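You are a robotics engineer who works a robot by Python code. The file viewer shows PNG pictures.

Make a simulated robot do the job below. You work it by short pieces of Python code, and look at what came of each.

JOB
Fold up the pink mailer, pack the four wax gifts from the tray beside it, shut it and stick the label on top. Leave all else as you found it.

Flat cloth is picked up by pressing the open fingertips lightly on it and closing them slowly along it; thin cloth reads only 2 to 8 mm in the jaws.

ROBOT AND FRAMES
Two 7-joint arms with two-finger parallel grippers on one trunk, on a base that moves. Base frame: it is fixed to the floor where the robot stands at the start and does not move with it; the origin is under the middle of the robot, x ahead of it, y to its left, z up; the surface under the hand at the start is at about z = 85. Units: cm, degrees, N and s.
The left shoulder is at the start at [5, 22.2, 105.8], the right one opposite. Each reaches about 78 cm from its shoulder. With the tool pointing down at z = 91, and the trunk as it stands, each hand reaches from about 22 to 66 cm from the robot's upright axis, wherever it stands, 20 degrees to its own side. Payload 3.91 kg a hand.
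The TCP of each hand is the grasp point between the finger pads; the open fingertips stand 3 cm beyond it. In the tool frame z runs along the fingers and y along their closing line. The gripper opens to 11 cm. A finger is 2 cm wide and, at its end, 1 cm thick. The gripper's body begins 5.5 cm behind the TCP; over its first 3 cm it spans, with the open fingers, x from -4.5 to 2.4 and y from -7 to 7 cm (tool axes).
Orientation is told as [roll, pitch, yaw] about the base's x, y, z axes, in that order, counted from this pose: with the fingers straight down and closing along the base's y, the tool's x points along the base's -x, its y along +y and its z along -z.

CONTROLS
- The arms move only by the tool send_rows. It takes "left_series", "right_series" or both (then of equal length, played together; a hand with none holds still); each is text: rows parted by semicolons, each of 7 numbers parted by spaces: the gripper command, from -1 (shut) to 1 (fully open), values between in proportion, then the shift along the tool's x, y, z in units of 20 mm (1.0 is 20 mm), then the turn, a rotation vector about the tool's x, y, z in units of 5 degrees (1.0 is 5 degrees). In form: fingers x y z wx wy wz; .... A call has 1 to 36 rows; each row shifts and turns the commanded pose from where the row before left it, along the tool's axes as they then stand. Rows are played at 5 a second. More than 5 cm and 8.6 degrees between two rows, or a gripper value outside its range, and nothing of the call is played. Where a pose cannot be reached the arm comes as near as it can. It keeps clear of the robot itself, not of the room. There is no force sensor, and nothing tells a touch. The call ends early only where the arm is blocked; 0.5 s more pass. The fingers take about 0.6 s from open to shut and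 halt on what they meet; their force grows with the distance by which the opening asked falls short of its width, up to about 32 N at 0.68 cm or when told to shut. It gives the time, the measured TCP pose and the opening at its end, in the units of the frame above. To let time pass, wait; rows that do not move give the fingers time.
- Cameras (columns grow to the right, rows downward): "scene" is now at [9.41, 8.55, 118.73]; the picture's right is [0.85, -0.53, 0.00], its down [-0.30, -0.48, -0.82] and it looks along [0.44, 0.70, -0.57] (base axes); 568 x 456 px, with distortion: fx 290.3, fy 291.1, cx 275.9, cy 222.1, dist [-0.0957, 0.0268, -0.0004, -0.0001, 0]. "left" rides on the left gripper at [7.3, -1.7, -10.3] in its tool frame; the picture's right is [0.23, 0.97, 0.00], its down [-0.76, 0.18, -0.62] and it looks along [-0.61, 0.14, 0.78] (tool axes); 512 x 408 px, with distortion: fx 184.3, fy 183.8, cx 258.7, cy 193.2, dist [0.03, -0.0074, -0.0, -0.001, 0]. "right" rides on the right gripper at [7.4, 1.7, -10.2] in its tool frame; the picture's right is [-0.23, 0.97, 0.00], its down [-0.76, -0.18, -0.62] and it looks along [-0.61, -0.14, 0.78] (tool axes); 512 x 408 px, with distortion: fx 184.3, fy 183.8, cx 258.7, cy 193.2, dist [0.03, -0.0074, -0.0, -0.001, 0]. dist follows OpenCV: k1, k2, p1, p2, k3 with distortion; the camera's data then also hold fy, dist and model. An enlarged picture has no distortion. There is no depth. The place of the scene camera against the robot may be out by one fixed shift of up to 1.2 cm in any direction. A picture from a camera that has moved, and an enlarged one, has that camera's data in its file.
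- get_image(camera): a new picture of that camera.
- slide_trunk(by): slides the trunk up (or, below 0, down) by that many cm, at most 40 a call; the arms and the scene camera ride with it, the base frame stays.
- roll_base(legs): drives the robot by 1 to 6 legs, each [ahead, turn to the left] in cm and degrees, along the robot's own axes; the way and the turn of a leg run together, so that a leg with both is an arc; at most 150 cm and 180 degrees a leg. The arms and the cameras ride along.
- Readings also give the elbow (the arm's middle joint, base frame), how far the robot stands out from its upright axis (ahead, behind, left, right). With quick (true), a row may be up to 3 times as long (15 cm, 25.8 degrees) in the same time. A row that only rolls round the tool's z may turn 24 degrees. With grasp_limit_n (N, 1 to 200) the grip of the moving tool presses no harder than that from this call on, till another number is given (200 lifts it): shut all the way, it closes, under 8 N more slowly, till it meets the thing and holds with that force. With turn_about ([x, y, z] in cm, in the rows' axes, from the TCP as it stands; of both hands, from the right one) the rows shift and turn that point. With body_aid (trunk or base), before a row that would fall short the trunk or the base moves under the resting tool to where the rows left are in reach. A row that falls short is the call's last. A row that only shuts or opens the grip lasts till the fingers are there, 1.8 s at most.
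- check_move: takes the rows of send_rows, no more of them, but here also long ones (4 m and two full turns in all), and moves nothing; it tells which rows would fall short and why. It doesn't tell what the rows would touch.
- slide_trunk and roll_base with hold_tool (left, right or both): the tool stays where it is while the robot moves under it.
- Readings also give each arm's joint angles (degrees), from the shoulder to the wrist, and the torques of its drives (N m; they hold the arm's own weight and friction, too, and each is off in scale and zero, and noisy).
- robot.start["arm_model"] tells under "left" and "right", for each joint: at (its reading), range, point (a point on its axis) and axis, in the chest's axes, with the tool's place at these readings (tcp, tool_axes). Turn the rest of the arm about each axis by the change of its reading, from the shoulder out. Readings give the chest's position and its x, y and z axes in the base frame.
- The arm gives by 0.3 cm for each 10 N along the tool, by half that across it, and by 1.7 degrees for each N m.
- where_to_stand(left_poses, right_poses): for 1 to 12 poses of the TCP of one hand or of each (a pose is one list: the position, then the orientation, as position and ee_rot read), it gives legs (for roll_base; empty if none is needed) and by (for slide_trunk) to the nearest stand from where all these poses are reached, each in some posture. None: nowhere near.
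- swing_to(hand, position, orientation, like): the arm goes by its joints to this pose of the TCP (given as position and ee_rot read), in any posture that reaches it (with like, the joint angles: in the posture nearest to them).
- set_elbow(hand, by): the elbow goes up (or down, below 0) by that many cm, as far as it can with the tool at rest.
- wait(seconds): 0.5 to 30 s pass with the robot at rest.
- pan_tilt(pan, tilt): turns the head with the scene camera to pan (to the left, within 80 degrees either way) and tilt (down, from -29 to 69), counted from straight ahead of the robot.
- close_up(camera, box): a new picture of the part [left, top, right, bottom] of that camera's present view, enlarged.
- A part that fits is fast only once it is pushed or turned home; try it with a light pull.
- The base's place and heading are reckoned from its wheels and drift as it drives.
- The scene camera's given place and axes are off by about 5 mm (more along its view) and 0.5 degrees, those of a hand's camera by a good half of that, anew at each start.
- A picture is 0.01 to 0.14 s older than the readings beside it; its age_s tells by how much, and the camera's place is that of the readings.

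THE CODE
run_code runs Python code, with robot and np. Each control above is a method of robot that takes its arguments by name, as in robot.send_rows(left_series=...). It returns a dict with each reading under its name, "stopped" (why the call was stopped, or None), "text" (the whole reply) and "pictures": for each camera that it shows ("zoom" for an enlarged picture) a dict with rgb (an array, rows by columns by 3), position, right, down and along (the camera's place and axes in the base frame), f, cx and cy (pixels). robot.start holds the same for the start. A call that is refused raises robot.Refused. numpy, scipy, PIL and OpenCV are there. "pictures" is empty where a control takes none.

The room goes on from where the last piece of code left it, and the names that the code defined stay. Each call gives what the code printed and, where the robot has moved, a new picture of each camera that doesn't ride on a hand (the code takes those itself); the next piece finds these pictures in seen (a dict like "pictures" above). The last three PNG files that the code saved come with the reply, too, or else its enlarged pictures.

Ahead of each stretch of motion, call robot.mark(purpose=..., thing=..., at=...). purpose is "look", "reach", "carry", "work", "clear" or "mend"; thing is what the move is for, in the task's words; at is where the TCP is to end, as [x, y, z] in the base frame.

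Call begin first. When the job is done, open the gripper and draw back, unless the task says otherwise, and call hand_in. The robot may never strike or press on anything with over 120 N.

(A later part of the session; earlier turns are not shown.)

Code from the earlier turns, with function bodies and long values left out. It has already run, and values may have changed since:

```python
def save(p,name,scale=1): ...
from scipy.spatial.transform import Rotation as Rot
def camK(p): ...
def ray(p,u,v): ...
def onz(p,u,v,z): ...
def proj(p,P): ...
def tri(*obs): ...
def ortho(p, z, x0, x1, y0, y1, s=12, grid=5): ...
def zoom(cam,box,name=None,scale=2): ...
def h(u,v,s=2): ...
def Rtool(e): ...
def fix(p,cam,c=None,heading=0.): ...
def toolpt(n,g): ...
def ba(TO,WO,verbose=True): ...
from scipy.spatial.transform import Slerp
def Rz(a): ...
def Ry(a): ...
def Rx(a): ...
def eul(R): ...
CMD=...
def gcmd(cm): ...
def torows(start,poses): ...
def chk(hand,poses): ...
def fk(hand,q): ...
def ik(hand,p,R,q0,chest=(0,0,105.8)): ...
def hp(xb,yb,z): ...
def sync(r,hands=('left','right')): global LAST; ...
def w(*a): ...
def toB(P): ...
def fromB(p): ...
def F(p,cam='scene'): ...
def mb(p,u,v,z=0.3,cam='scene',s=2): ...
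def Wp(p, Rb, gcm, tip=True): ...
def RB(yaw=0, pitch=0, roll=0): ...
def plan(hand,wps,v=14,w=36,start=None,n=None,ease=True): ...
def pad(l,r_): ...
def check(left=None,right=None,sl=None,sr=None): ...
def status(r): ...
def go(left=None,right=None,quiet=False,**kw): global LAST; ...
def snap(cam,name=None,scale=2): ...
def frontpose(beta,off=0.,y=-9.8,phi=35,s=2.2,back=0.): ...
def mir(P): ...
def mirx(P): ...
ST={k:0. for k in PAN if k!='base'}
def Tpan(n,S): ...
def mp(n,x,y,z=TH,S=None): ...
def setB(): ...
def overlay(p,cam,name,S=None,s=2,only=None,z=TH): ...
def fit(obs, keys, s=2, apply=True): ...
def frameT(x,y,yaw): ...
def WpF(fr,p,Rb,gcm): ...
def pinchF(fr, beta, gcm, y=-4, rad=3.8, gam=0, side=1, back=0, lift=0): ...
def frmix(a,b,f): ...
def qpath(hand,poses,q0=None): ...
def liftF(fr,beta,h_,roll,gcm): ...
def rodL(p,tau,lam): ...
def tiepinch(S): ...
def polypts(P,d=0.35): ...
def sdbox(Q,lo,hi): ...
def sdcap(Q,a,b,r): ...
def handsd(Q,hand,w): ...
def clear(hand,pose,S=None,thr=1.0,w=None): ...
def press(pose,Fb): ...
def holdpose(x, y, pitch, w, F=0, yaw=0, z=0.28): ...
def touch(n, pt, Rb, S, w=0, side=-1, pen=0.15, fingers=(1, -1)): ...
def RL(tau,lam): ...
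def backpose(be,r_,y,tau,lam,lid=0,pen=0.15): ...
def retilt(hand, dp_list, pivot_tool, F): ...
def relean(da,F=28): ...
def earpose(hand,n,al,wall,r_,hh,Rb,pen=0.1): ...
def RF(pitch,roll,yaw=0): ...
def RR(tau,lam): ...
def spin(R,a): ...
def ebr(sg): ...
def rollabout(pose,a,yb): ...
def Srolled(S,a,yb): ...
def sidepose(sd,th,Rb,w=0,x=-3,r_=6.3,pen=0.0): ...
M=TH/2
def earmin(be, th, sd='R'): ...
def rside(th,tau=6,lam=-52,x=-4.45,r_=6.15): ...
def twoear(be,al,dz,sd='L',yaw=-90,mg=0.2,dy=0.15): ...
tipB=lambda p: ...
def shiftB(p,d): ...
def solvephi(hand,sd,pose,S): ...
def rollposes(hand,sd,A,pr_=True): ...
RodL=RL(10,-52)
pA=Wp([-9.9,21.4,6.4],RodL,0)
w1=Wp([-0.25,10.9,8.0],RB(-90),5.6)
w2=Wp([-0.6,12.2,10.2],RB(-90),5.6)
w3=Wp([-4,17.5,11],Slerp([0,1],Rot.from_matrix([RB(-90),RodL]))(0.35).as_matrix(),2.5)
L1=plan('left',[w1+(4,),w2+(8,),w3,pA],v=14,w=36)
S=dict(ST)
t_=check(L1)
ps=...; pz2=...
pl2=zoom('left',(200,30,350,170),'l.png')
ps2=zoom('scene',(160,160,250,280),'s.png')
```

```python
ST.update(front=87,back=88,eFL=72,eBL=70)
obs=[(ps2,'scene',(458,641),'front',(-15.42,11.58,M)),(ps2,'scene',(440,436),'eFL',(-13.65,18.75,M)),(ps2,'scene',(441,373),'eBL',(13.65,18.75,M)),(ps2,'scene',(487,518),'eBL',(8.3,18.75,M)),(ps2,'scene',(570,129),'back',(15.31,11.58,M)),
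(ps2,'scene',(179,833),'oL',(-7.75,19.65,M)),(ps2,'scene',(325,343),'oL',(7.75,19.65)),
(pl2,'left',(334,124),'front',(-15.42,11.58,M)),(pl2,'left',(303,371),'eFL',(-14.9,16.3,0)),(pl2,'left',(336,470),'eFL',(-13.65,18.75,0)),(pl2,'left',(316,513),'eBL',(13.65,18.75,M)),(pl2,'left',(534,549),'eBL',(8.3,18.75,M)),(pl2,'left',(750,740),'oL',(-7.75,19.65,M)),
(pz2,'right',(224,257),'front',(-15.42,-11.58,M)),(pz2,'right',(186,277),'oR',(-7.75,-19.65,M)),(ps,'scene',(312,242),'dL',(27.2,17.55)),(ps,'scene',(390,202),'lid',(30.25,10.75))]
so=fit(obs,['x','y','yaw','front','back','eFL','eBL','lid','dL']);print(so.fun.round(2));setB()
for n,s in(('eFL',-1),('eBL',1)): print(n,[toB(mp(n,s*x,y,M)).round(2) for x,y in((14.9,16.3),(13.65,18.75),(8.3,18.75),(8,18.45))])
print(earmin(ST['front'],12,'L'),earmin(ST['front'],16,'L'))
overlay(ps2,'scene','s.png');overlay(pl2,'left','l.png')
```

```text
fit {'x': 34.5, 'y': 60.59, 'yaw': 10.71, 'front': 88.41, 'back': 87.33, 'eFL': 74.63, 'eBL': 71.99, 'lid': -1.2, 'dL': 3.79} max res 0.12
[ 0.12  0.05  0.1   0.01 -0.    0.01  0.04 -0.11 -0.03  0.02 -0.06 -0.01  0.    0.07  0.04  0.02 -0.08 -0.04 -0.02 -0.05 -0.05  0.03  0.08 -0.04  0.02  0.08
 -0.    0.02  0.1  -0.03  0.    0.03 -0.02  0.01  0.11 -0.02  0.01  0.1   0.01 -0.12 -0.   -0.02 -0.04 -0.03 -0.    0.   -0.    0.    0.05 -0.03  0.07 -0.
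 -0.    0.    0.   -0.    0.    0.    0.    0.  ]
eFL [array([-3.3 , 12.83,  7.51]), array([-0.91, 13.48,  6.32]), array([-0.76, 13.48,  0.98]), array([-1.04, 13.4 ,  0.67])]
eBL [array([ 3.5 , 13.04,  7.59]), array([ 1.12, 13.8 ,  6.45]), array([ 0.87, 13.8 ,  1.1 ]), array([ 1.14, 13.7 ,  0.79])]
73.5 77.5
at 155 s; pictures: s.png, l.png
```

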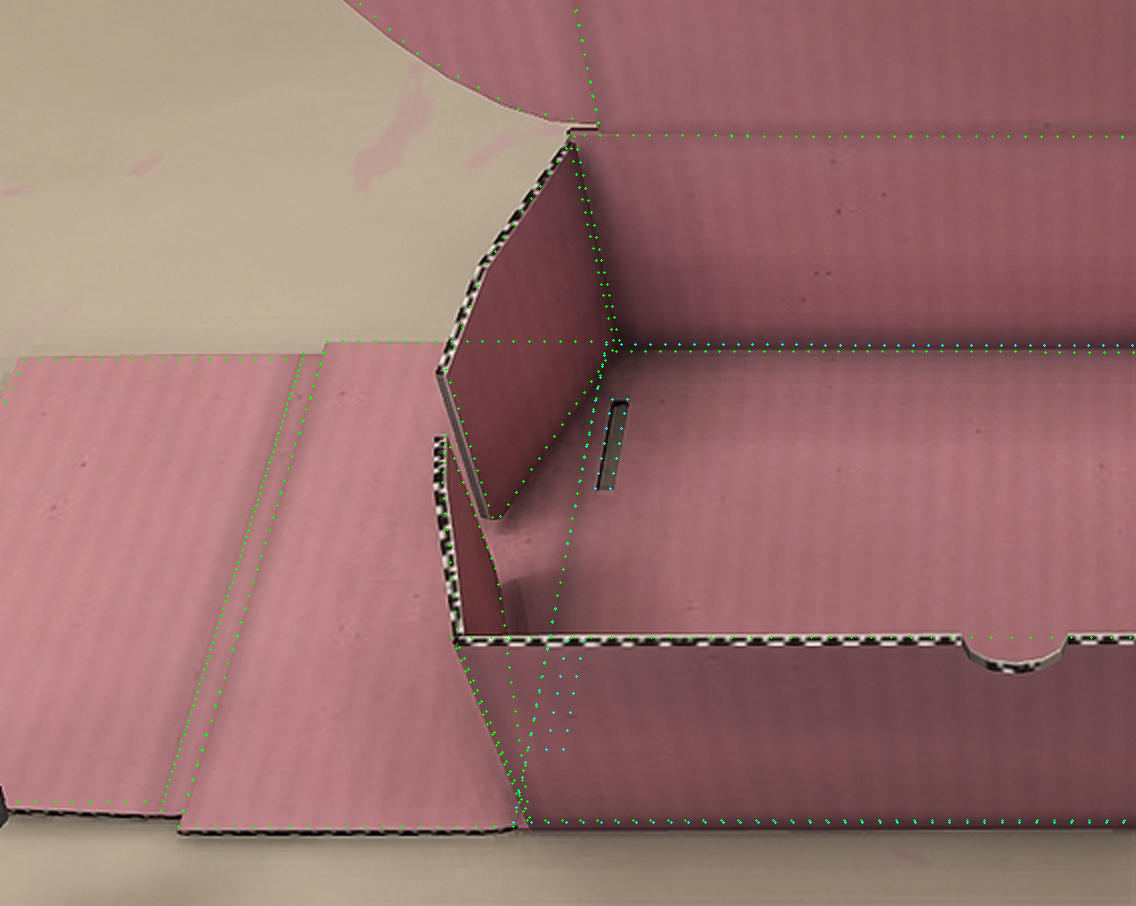

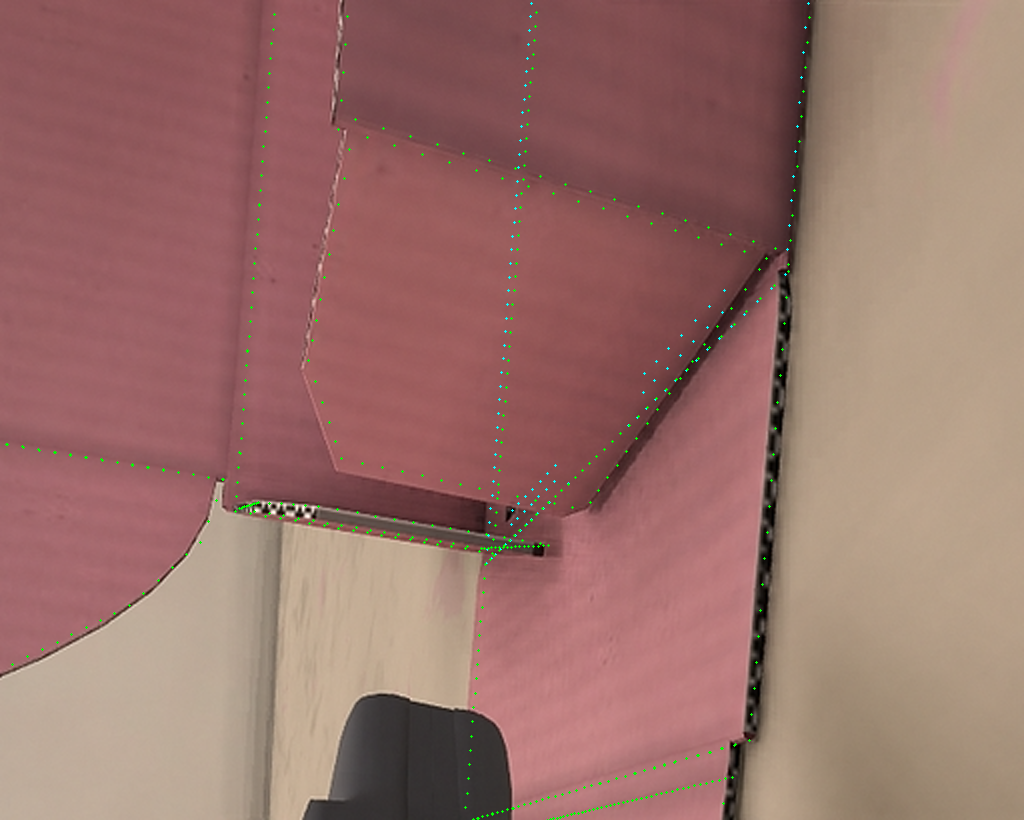

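```python
Re=RB(0,25,0);ax=Re[:,2]
tipE=np.array([0.95,11.58,2.5])
a1=Wp([-2,-11.2,9.0],RB(0),2.6);a2=Wp([-2.4,-7,11],RB(0,6,0),3.5);a3=Wp([-2.8,8,11.5],RB(0,22,0),5.5);a4=Wp(tipE+[0,0.6,0]-7*ax,Re,5.6);a5=Wp(tipE+[0,0.6,0],Re,5.4)
R1=plan('right',[a1+(10,),a2,a3+(18,),a4+(10,),a5+(8,)],v=14)
for i,p in enumerate(R1):
    c=clear('right',p,ST,thr=0.9)
    if c:print(i,tipB(p),c)
print(check(None,R1))
pE=Wp(tipE,Re,0)
S=dict(ST);S.update(eFL=90,eBL=90)
for th in(0,45,52,56,60):
    S['oL']=th;print(th,clear('right',(pE[0],pE[1],gcmd(0.27)),S,thr=1.2))
RodL=RL(11,-52)
pRod=sidepose('L',54,RodL,x=-5.2,r_=6.9)[0];print('rod',tipB(pRod))
for a,th,top in((15,-7,-4),(12,5,-4),(9,16,-4),(6,28,-4),(3,41,-4),(0,54,-4)):
    S2=Srolled(S,a,-11.985);S2.update(oL=th,sL=top/2,iL=top/2);print(a,th,clear('left',pRod,S2,thr=1.5))
def hh(pl_,pr_):
    # least distance between the two hands (sampled)
    g=np.array([[x,y,z] for x in np.arange(-6,11,1.) for y in np.arange(-8,8.1,1.) for z in np.arange(-23,4,1.)])
    d=np.min(list(handsd(g,'left',(pl_[2]+1)*5.5).values()),axis=0);g=g[d<0.3]
    Q=(g@pl_[1].T+pl_[0]-pr_[0])@pr_[1];return round(float(np.min(list(handsd(Q,'right',(pr_[2]+1)*5.5).values()))),1)
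print('hands',hh(pRod,pE),hh(CMD['left'],a5),hh(CMD['left'],a4))
```

```text
0 [ -1.93 -11.22   4.3 ] {'eFR:f-': 0.64, 'oR:f-': 0.3, 'sR:f-': 0.3, 'iR:f-': 0.85}
1 [ -1.95 -11.21   6.44] {'eFR:f-': 0.7, 'oR:f-': 0.36, 'sR:f-': 0.36}
2 [ -1.98 -11.21   8.23] {'oR:f-': 0.49, 'sR:f-': 0.49}
17 rows (step 1): every row is in reach
0 {'eFL:f+': -0.0, 'eFL:f-': -0.0, 'eBL:f+': -0.0, 'eBL:f-': -0.0}
45 {'eFL:f+': -0.0, 'eFL:f-': -0.0, 'eBL:f+': -0.0, 'eBL:f-': -0.0, 'oL:f+': 0.64}
52 {'eFL:f+': -0.0, 'eFL:f-': -0.0, 'eBL:f+': -0.0, 'eBL:f-': -0.0, 'oL:f+': 0.39, 'iL:body': 1.17}
56 {'eFL:f+': -0.0, 'eFL:f-': -0.0, 'eBL:f+': -0.0, 'eBL:f-': -0.0, 'oL:f+': 0.25, 'iL:body': 0.45}
60 {'eFL:f+': -0.0, 'eFL:f-': -0.0, 'eBL:f+': -0.0, 'eBL:f-': -0.0, 'oL:f+': 0.11, 'oL:f-': 1.19, 'iL:body': -0.16}
rod [-4.76 16.91  4.8 ]
15 -7 {'oL:f-': 0.22, 'sL:f-': 0.3, 'iL:f-': 0.3, 'iL:body': 1.12, 'tbl:body': 0.83}
12 5 {'oL:f-': 0.07, 'sL:f-': 0.28, 'iL:f-': 0.4, 'iL:body': 1.28, 'tbl:body': 0.83}
9 16 {'oL:f+': 0.96, 'oL:f-': -0.22, 'sL:f-': 0.1, 'iL:f-': 0.28, 'tbl:body': 0.83}
6 28 {'oL:f+': 0.54, 'oL:f-': -0.21, 'sL:f+': 1.48, 'sL:f-': -0.02, 'iL:f-': 0.25, 'tbl:body': 0.83}
3 41 {'oL:f+': 0.42, 'oL:f-': -0.21, 'sL:f+': 1.39, 'sL:f-': -0.08, 'iL:f-': 0.23, 'tbl:body': 0.83}
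0 54 {'oL:f+': 0.58, 'oL:f-': -0.05, 'sL:f+': 1.34, 'sL:f-': 0.37, 'iL:f-': 0.42, 'tbl:body': 0.83}
hands 3.3 6.0 8.1
at 155 s; pictures: scene
```

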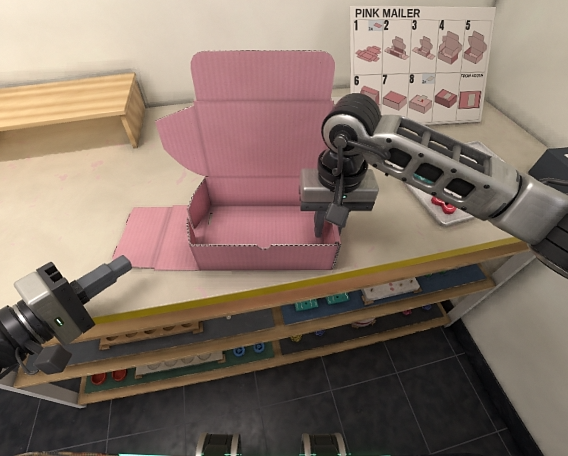

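```python
a1=Wp([-2,-11.3,9.0],RB(0),2.6)
R1=plan('right',[a1+(10,),a2,a3+(18,),a4+(10,),a5+(8,)],v=14)
robot.mark(purpose='reach',thing='mailer: both left ears',at=list(map(float,a5[0])))
r=go(None,R1)
ps=snap('scene','s.png'); pr=snap('right');pl2=zoom('left',(180,30,350,190),'l.png')
overlay(pr,'right','r.png')
```

```text
left tipB [-9.74 21.37  6.54] err [ 0.04 -0.02  0.14] rot [-0.06 -0.08 -0.22] open 0.0 q [-45.4, 43.5, 9.6, 125.3, 132.6, -19.8, -9.0] elb [-54.  42.  18.]
right tipB [ 1.05 12.42  2.55] err [0.09 0.24 0.04] rot [ 0.09 -0.2  -0.16] open 5.42 q [71.4, -10.1, -92.4, 74.1, -133.1, 84.2, -92.9] elb [-13. -16.  25.]
t 159.8 stopped None
at 160 s; pictures: scene, s.png, l.png, r.png
```

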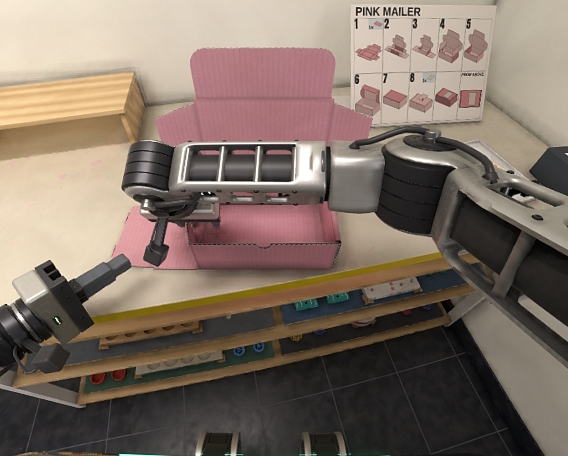

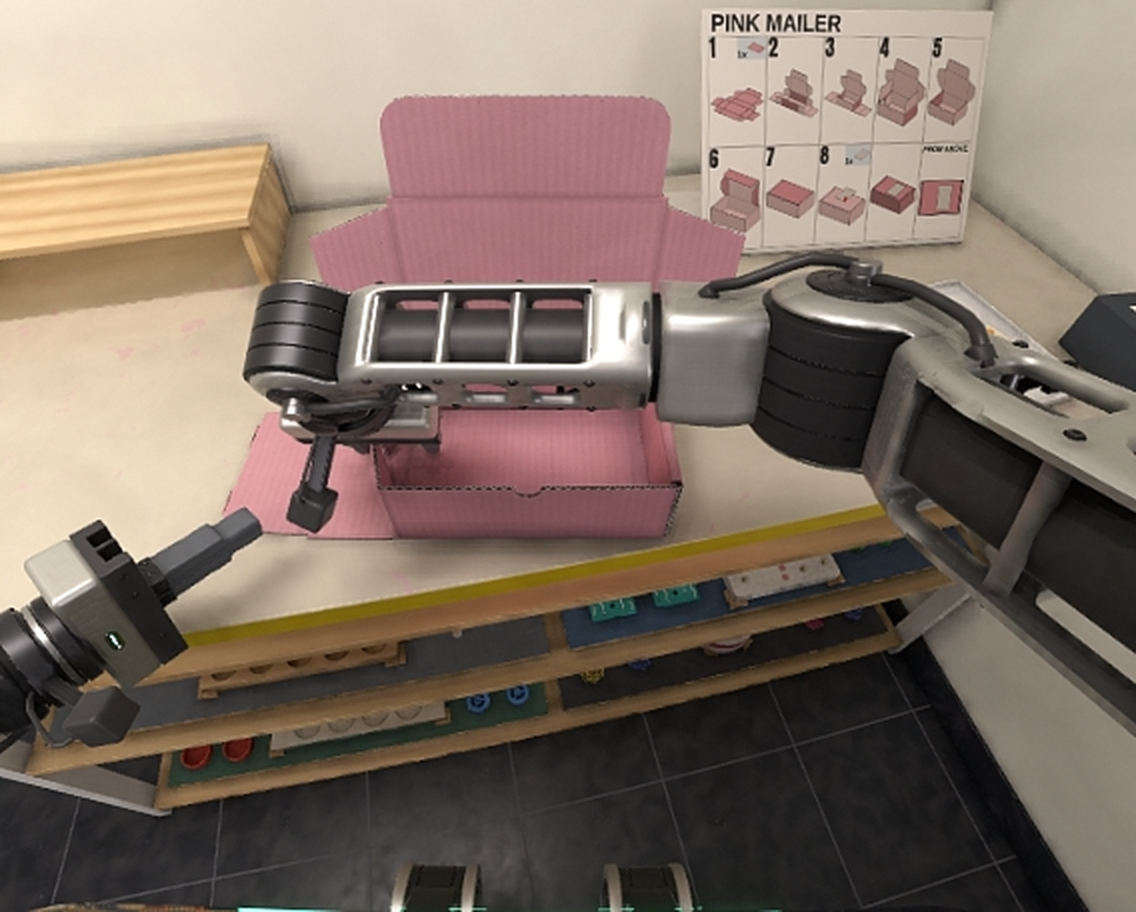

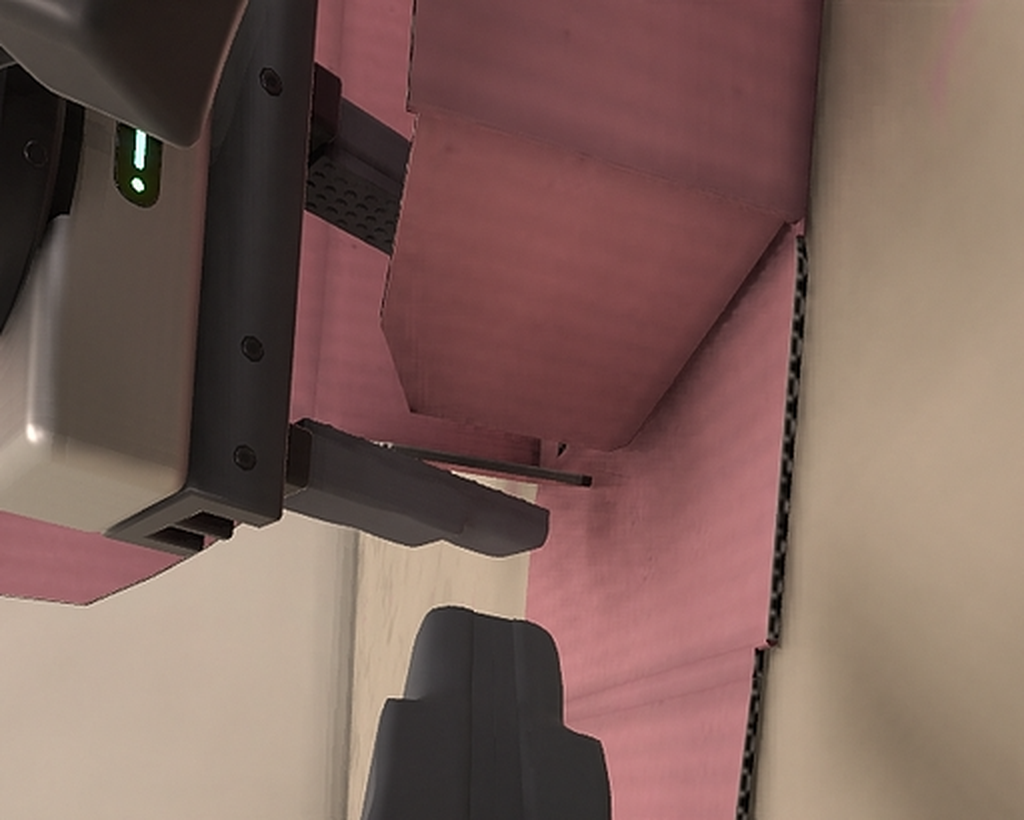

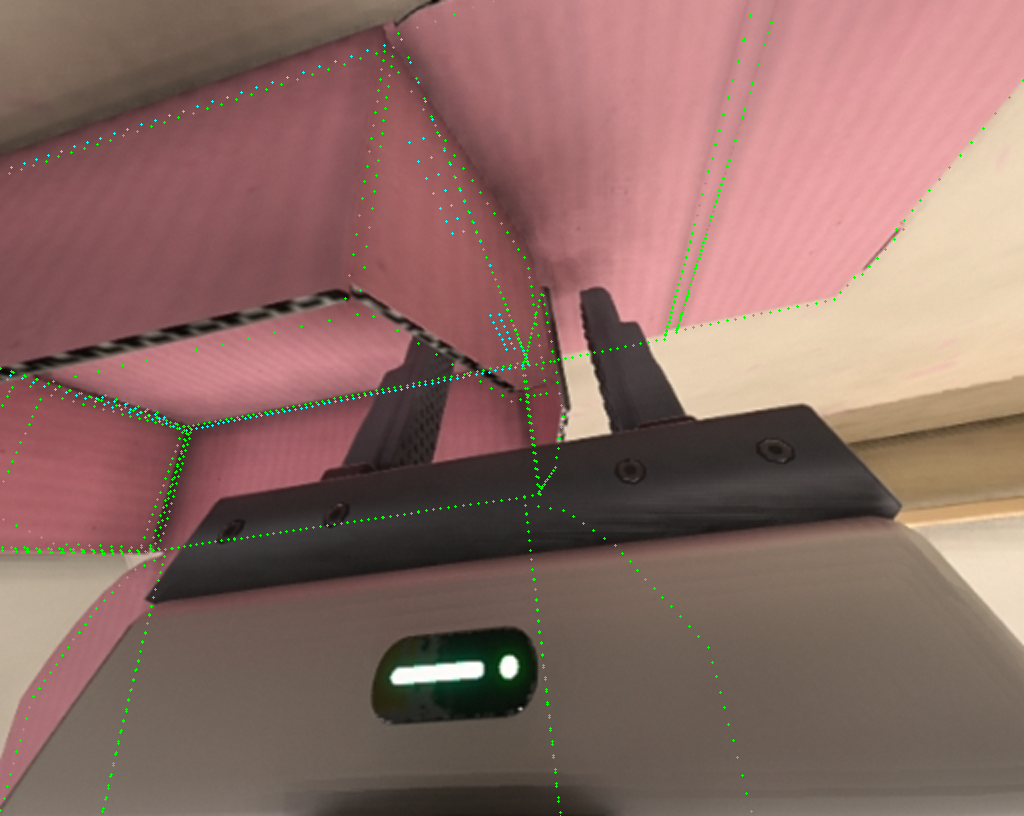

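```python
pE=Wp(tipE+[-0.2,-0.15,0],Re,0)
R1=plan('right',[Wp(tipE+[-0.1,0.2,0],Re,3.2),Wp(tipE+[-0.2,-0.1,0],Re,1.0),pE],n=6,ease=False)
robot.mark(purpose='work',thing='mailer: hold both left ears straight',at=list(map(float,pE[0])))
r=go(None,R1)
pr=snap('right');pl2=zoom('left',(180,30,350,190),'l.png')
ST.update(eFL=90,eBL=90)
overlay(pr,'right','r.png')
```

```text
left tipB [-9.75 21.37  6.55] err [ 0.03 -0.02  0.15] rot [-0.06 -0.08 -0.22] open 0.0 q [-45.4, 43.4, 9.6, 125.3, 132.6, -19.8, -9.0] elb [-54.  42.  18.]
right tipB [ 0.83 11.64  2.58] err [0.06 0.21 0.07] rot [-0.   -0.4  -0.01] open 0.27 q [71.4, -8.5, -92.6, 76.6, -133.2, 84.6, -92.1] elb [-13. -17.  25.]
t 161.3 stopped None
at 161 s; pictures: scene, l.png, r.png
```

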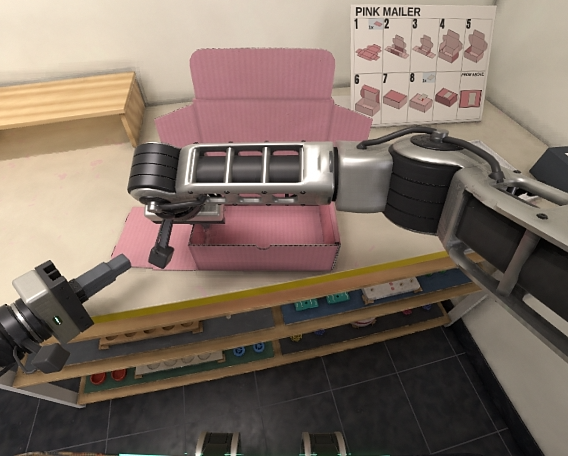

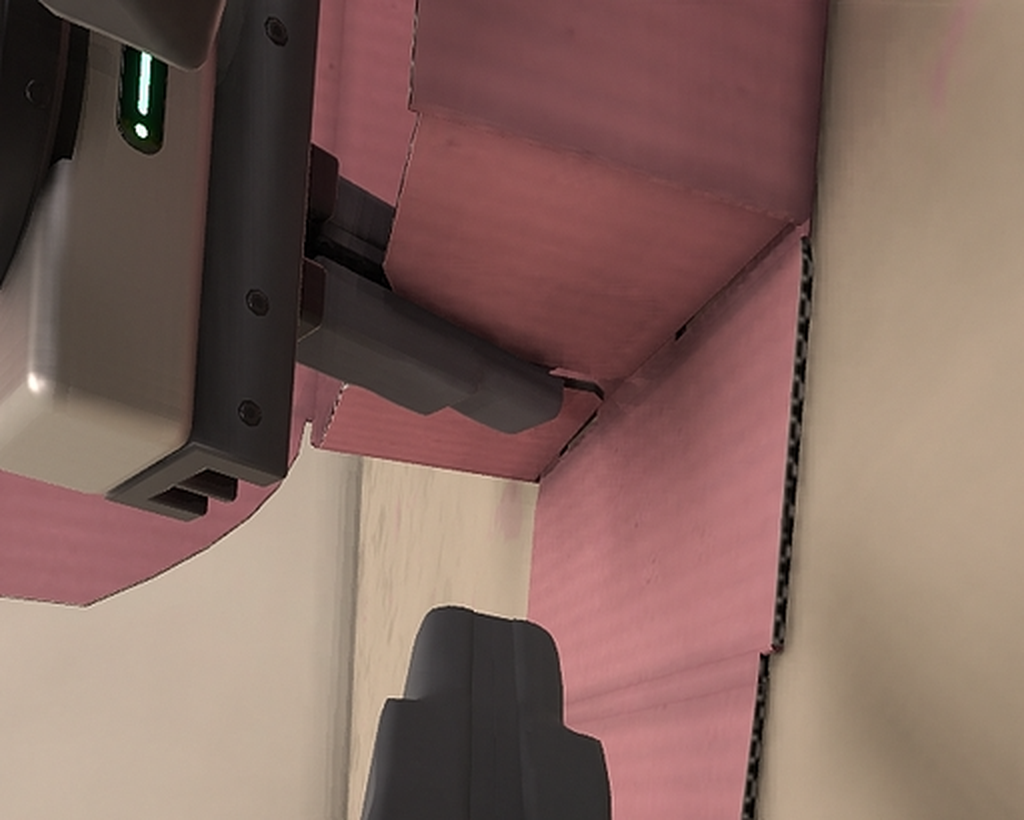

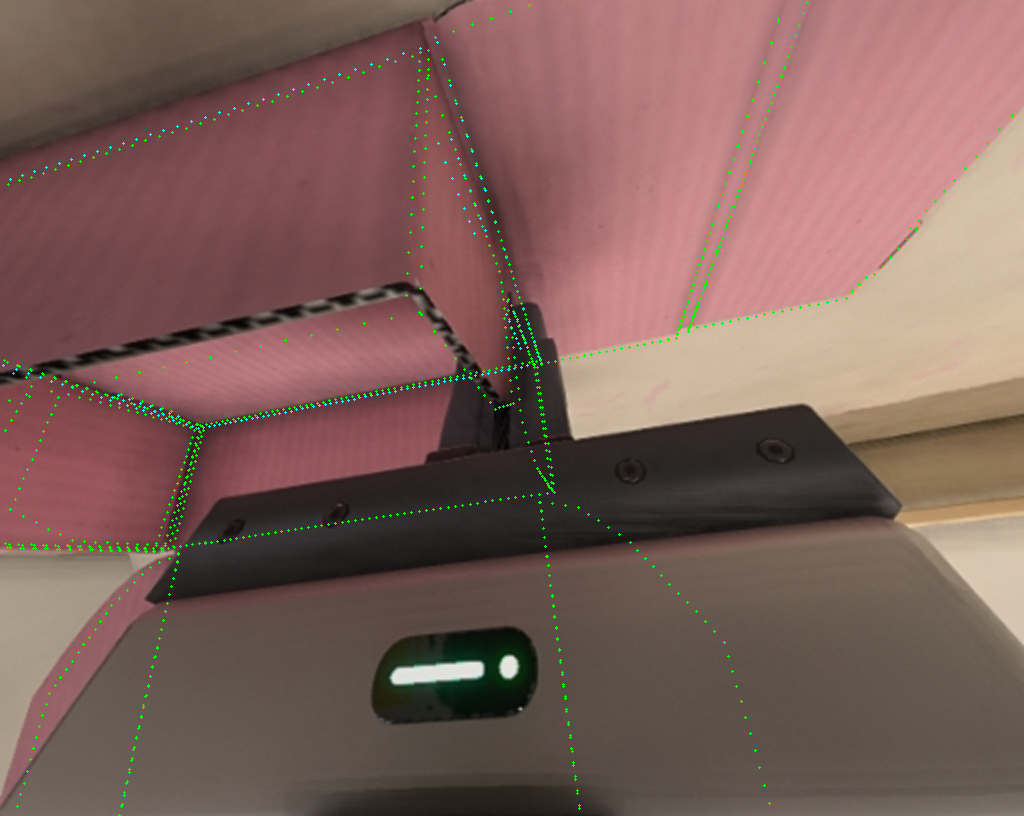

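```python
obs=[(pr,'right',(412,288),'front',(-15.42,11.58,M)),(pr,'right',(436,20),'oL',(-7.75,11.85,M)),(pr,'right',(850,296),'iL',(7.07,27.87)),(pr,'right',(200,427),'base',(7.5,-11.1)),
(pl2,'left',(412,107),'front',(-15.42,11.58,M)),(pl2,'left',(776,650),'oL',(-7.75,19.65,M)),(pl2,'left',(316,446),'back',(15.31,11.58,M)),(pl2,'left',(539,482),'oL',(7.75,11.85))]
so=fit(obs,['x','y','yaw','front','back']);print(so.fun.round(2));setB()
pE=tuple(CMD['right']);print(tipB(pE),tipB(CMD['left']))
R1=plan('right',[rollabout(pE,a,-11.985) for a in(4,8.5,13,17)],v=5,w=14)
t_=check(None,R1);print(t_)
if 'every row' in t_:
    robot.mark(purpose='work',thing='mailer: tip it so the left flap lifts off the table',at=list(map(float,R1[-1][0])))
    r=go(None,R1)
    ps=snap('scene','s.png');pl=snap('left')
    S2=Srolled(ST,17,-11.985);S2.update(oL=-7,sL=-2,iL=-2)
    overlay(pl,'left','l.png',S2)
```

```text
fit {'x': 34.23, 'y': 60.55, 'yaw': 10.34, 'front': 88.33, 'back': 86.35} max res 0.24
[-0.03 -0.08 -0.   -0.05 -0.02 -0.02 -0.06 -0.03 -0.14  0.13  0.16 -0.04  0.02  0.05 -0.07 -0.01  0.11 -0.02  0.03  0.19 -0.    0.09  0.14  0.24 -0.   -0.
 -0.   -0.   -0.  ]
[ 0.95 11.43  2.5 ] [-9.64 21.33  6.4 ]
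9 rows (step 1): every row is in reach
left tipB [-9.6  21.32  6.53] err [0.05 0.   0.13] rot [-0.06 -0.08 -0.22] open 0.0 q [-45.2, 43.2, 9.4, 125.0, 132.5, -20.1, -9.2] elb [-54.  42.  18.]
right tipB [0.93 9.84 9.21] err [-0.02  0.18 -0.02] rot [-0.25 -0.13  0.08] open 0.23 q [71.7, 6.4, -82.8, 96.1, -132.4, 79.5, -88.5] elb [-12. -25.  25.]
t 163.6 stopped None
at 164 s; pictures: scene, s.png, l.png
```

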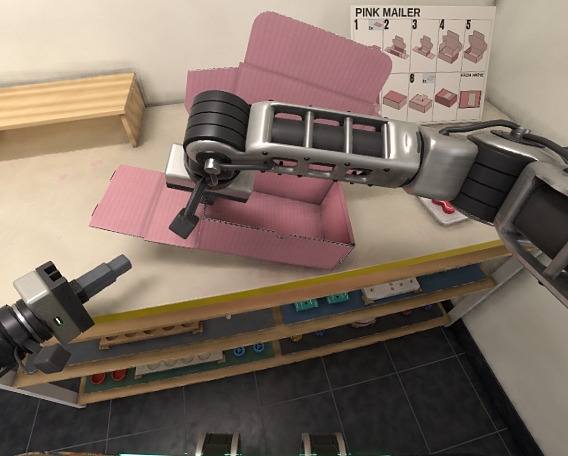

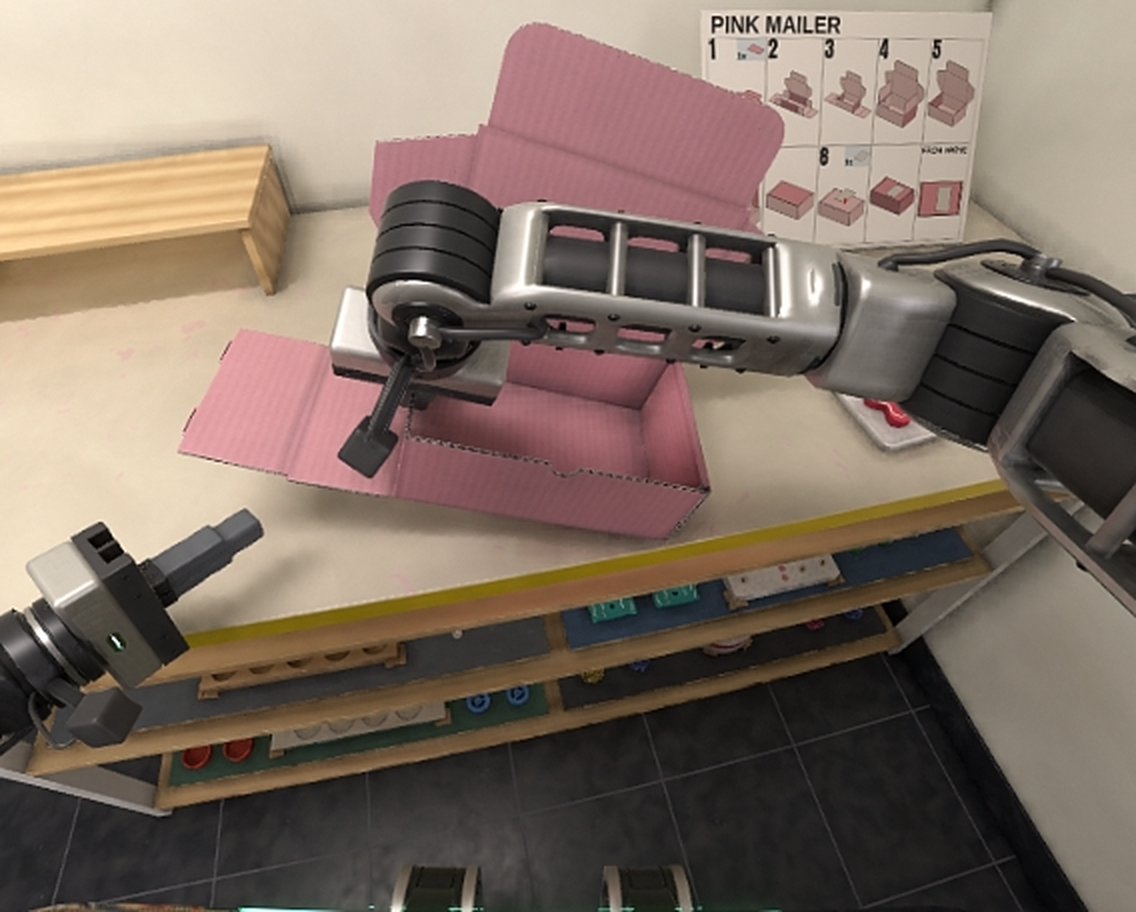

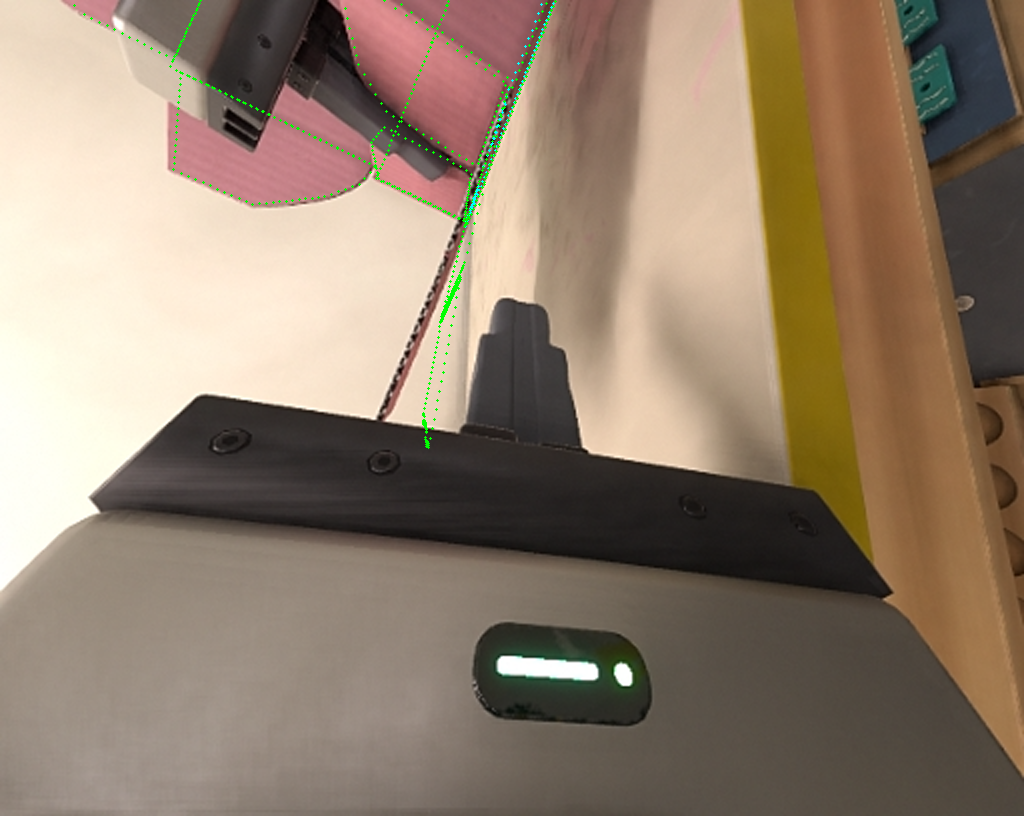

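```python
pRod=sidepose('L',54,RodL,x=-5.2,r_=6.9)[0]
pRod=shiftB(pRod,[0,0,-0.05])
L1=plan('left',[pRod],v=6)
R1=[tuple(CMD['right'])]*(len(L1)-2)+plan('right',[rollabout(pE,a,-11.985) for a in(13,8.5,4)]+[shiftB(pE,[0,0,-0.05])],v=3.5,w=10)
t_=check(L1,R1);print(t_)
if 'every row' in t_:
    robot.mark(purpose='work',thing='mailer: fold the left side wall up',at=list(map(float,pRod[0])))
    r=go(L1,R1)
    ps=snap('scene','s.png');pl=snap('left');pr=snap('right')
    ST.update(oL=54,sL=-1,iL=-1)
    overlay(pl,'left','l.png');overlay(pr,'right','r.png')
```

```text
17 rows (step 1): every row is in reach
left tipB [-4.99 16.78  4.84] err [-0.24 -0.13  0.09] rot [-0.08  0.06  0.06] open 0.0 q [-25.0, 50.2, -13.0, 120.7, 127.5, -6.0, -2.1] elb [-46.  44.  16.]
right tipB [ 0.93 11.54  2.53] err [-0.03  0.11  0.07] rot [ 0.09 -0.3   0.04] open 0.23 q [71.2, -8.3, -92.6, 76.8, -133.4, 84.4, -92.2] elb [-12. -17.  25.]
t 167.3 stopped None
at 167 s; pictures: scene, s.png, l.png, r.png
```

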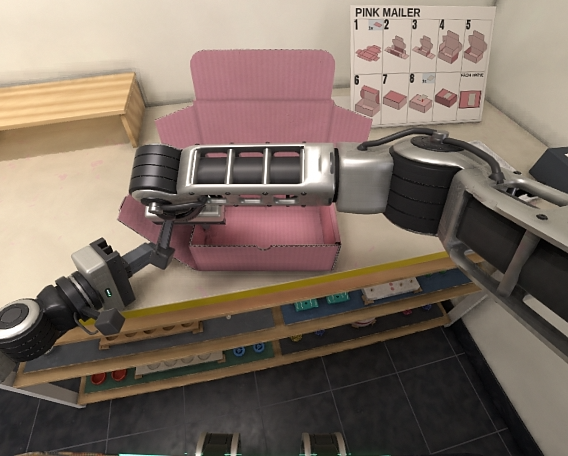

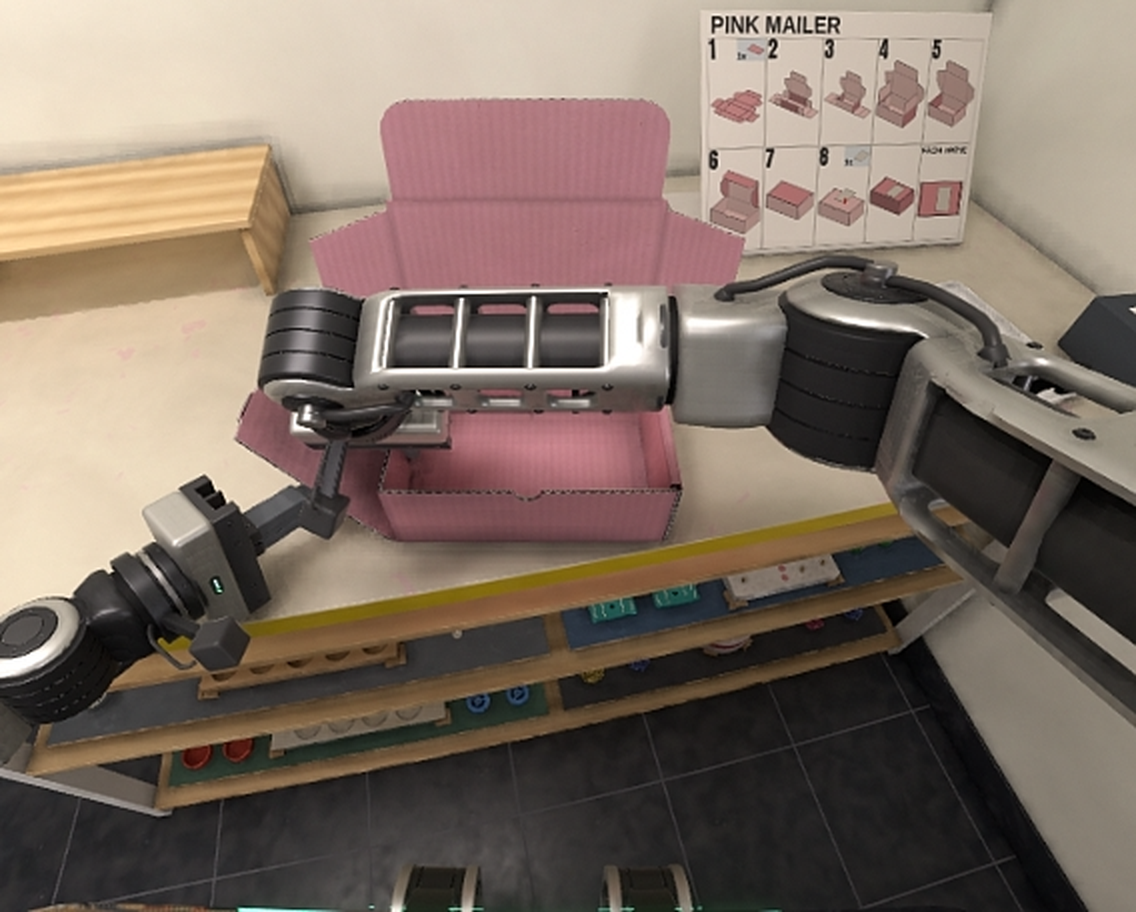

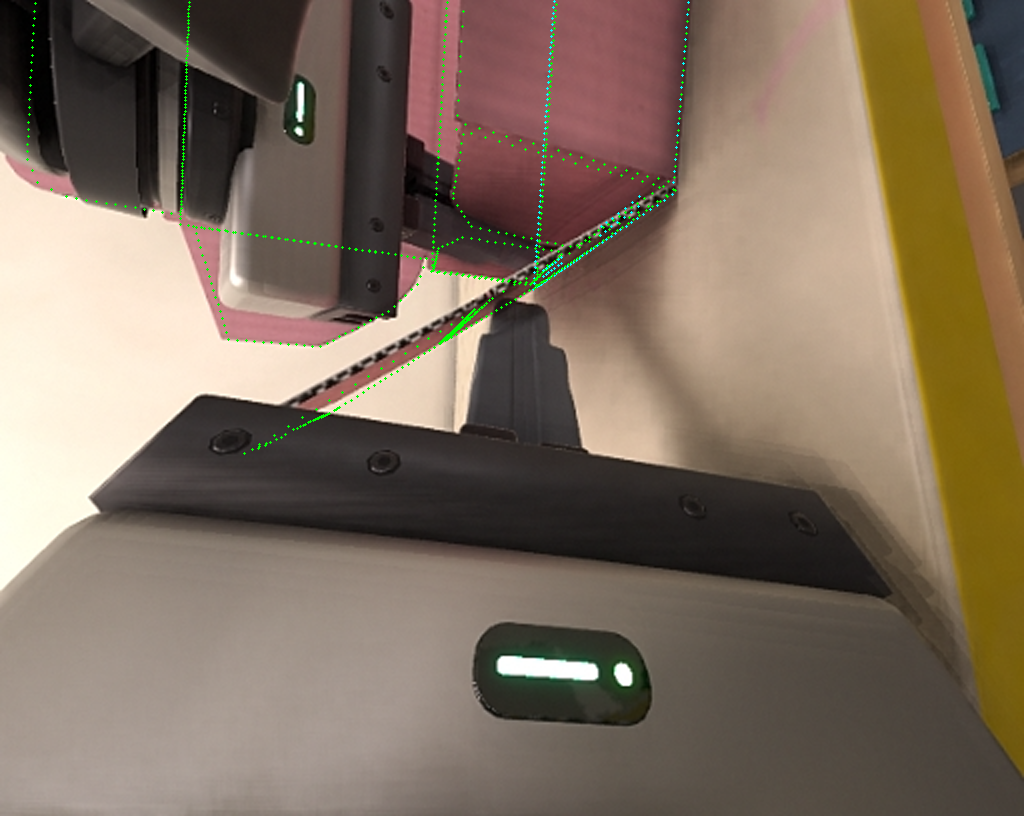

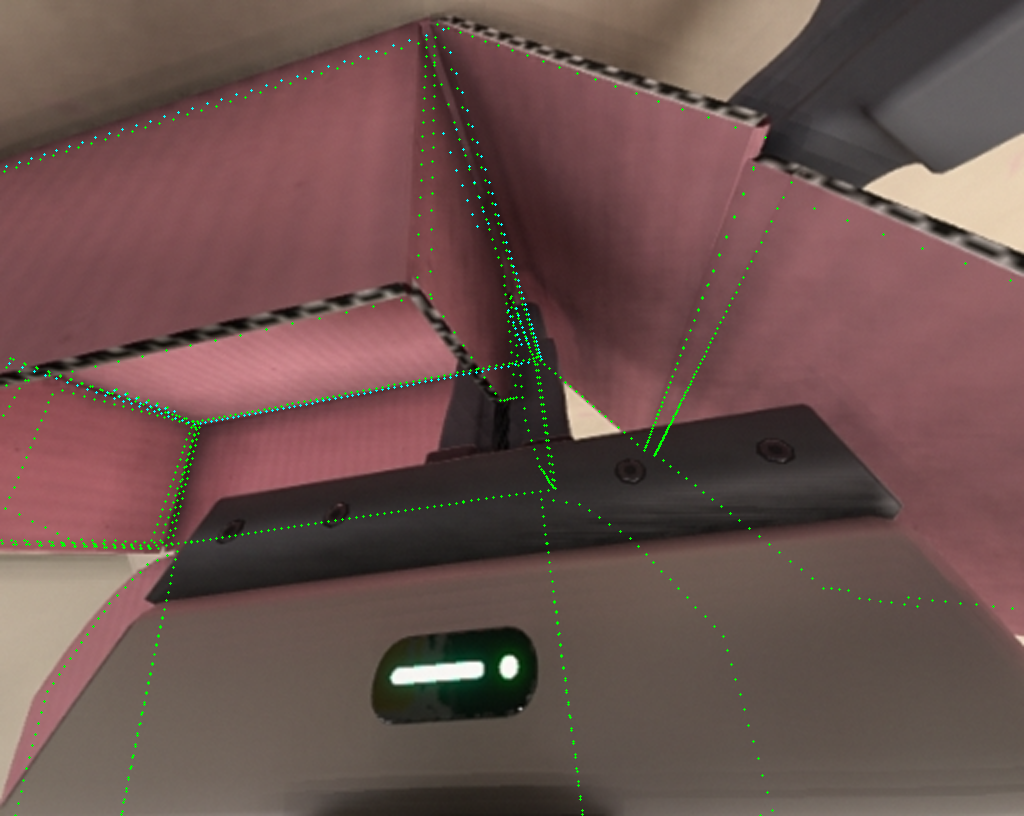

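```python
t0=tipB(CMD['right'])
b1=Wp(t0+[0,-0.2,0.05],Re,1.4);b2=Wp(t0+[0,-0.25,0]-7.3*ax,Re,1.6)
b3=Wp([-2.6,6,11.2],RB(0,20,0),2.5);b4=Wp([-2.0,-8.5,11],RB(0,4,0),4);b5=Wp([-1.5,-11.9,8.5],RB(0),4.5);b6=Wp([-1.5,-12.0,3.0],RB(0),4.5)
R1=plan('right',[b1+(1,),b2+(9,),b3,b4+(18,),b5+(10,),b6+(9,)],v=14)
L1=plan('left',[shiftB(pRod,[0,0.8,0])],v=1.5)
S=dict(ST);S.update(oL=48,eFL=86,eBL=86)
for i,p in enumerate(R1):
    c=clear('right',p,S,thr=0.6)
    if c:print(i,tipB(p),c)
t_=check(L1,R1);print(t_)
if 'every row' in t_:
    robot.mark(purpose='reach',thing='mailer: right side wall, to steady the box',at=list(map(float,b6[0])))
    r=go(L1,R1)
    ps=snap('scene');pl=snap('left');pr=snap('right')
    ST.update(oL=46,eFL=85,eBL=85)
    overlay(ps,'scene','s.png');overlay(pl,'left','l.png');overlay(pr,'right','r.png')
```

```text
0 [ 0.96 11.32  2.46] {'eFL:f+': -0.55, 'eBL:f+': -0.55, 'oL:f+': 0.56}
1 [ 0.83 11.18  2.71] {'eFL:f+': -0.32, 'eBL:f+': -0.32, 'oL:f+': 0.55}
2 [ 0.08 11.21  3.99] {'eFL:f+': -0.27, 'eBL:f+': -0.27}
3 [-0.98 11.31  5.94] {'eFL:f+': -0.15}
4 [-1.86 11.31  7.93] {'eFL:f+': 0.12}
18 rows (step 1): every row is in reach
left tipB [-4.83 17.48  4.79] err [-0.08 -0.24  0.04] rot [-0.22  0.04  0.06] open 0.0 q [-26.6, 49.8, -10.3, 120.4, 127.9, -8.1, -2.2] elb [-47.  44.  16.]
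right tipB [ -1.45 -11.9    2.89] err [ 0.05  0.1  -0.11] rot [ 0.1  -0.1   0.16] open 4.47 q [67.6, 31.6, -79.1, 98.8, -109.0, 91.5, -115.2] elb [-15. -37.  25.]
t 171.3 stopped None
at 171 s; pictures: scene, s.png, l.png, r.png
```

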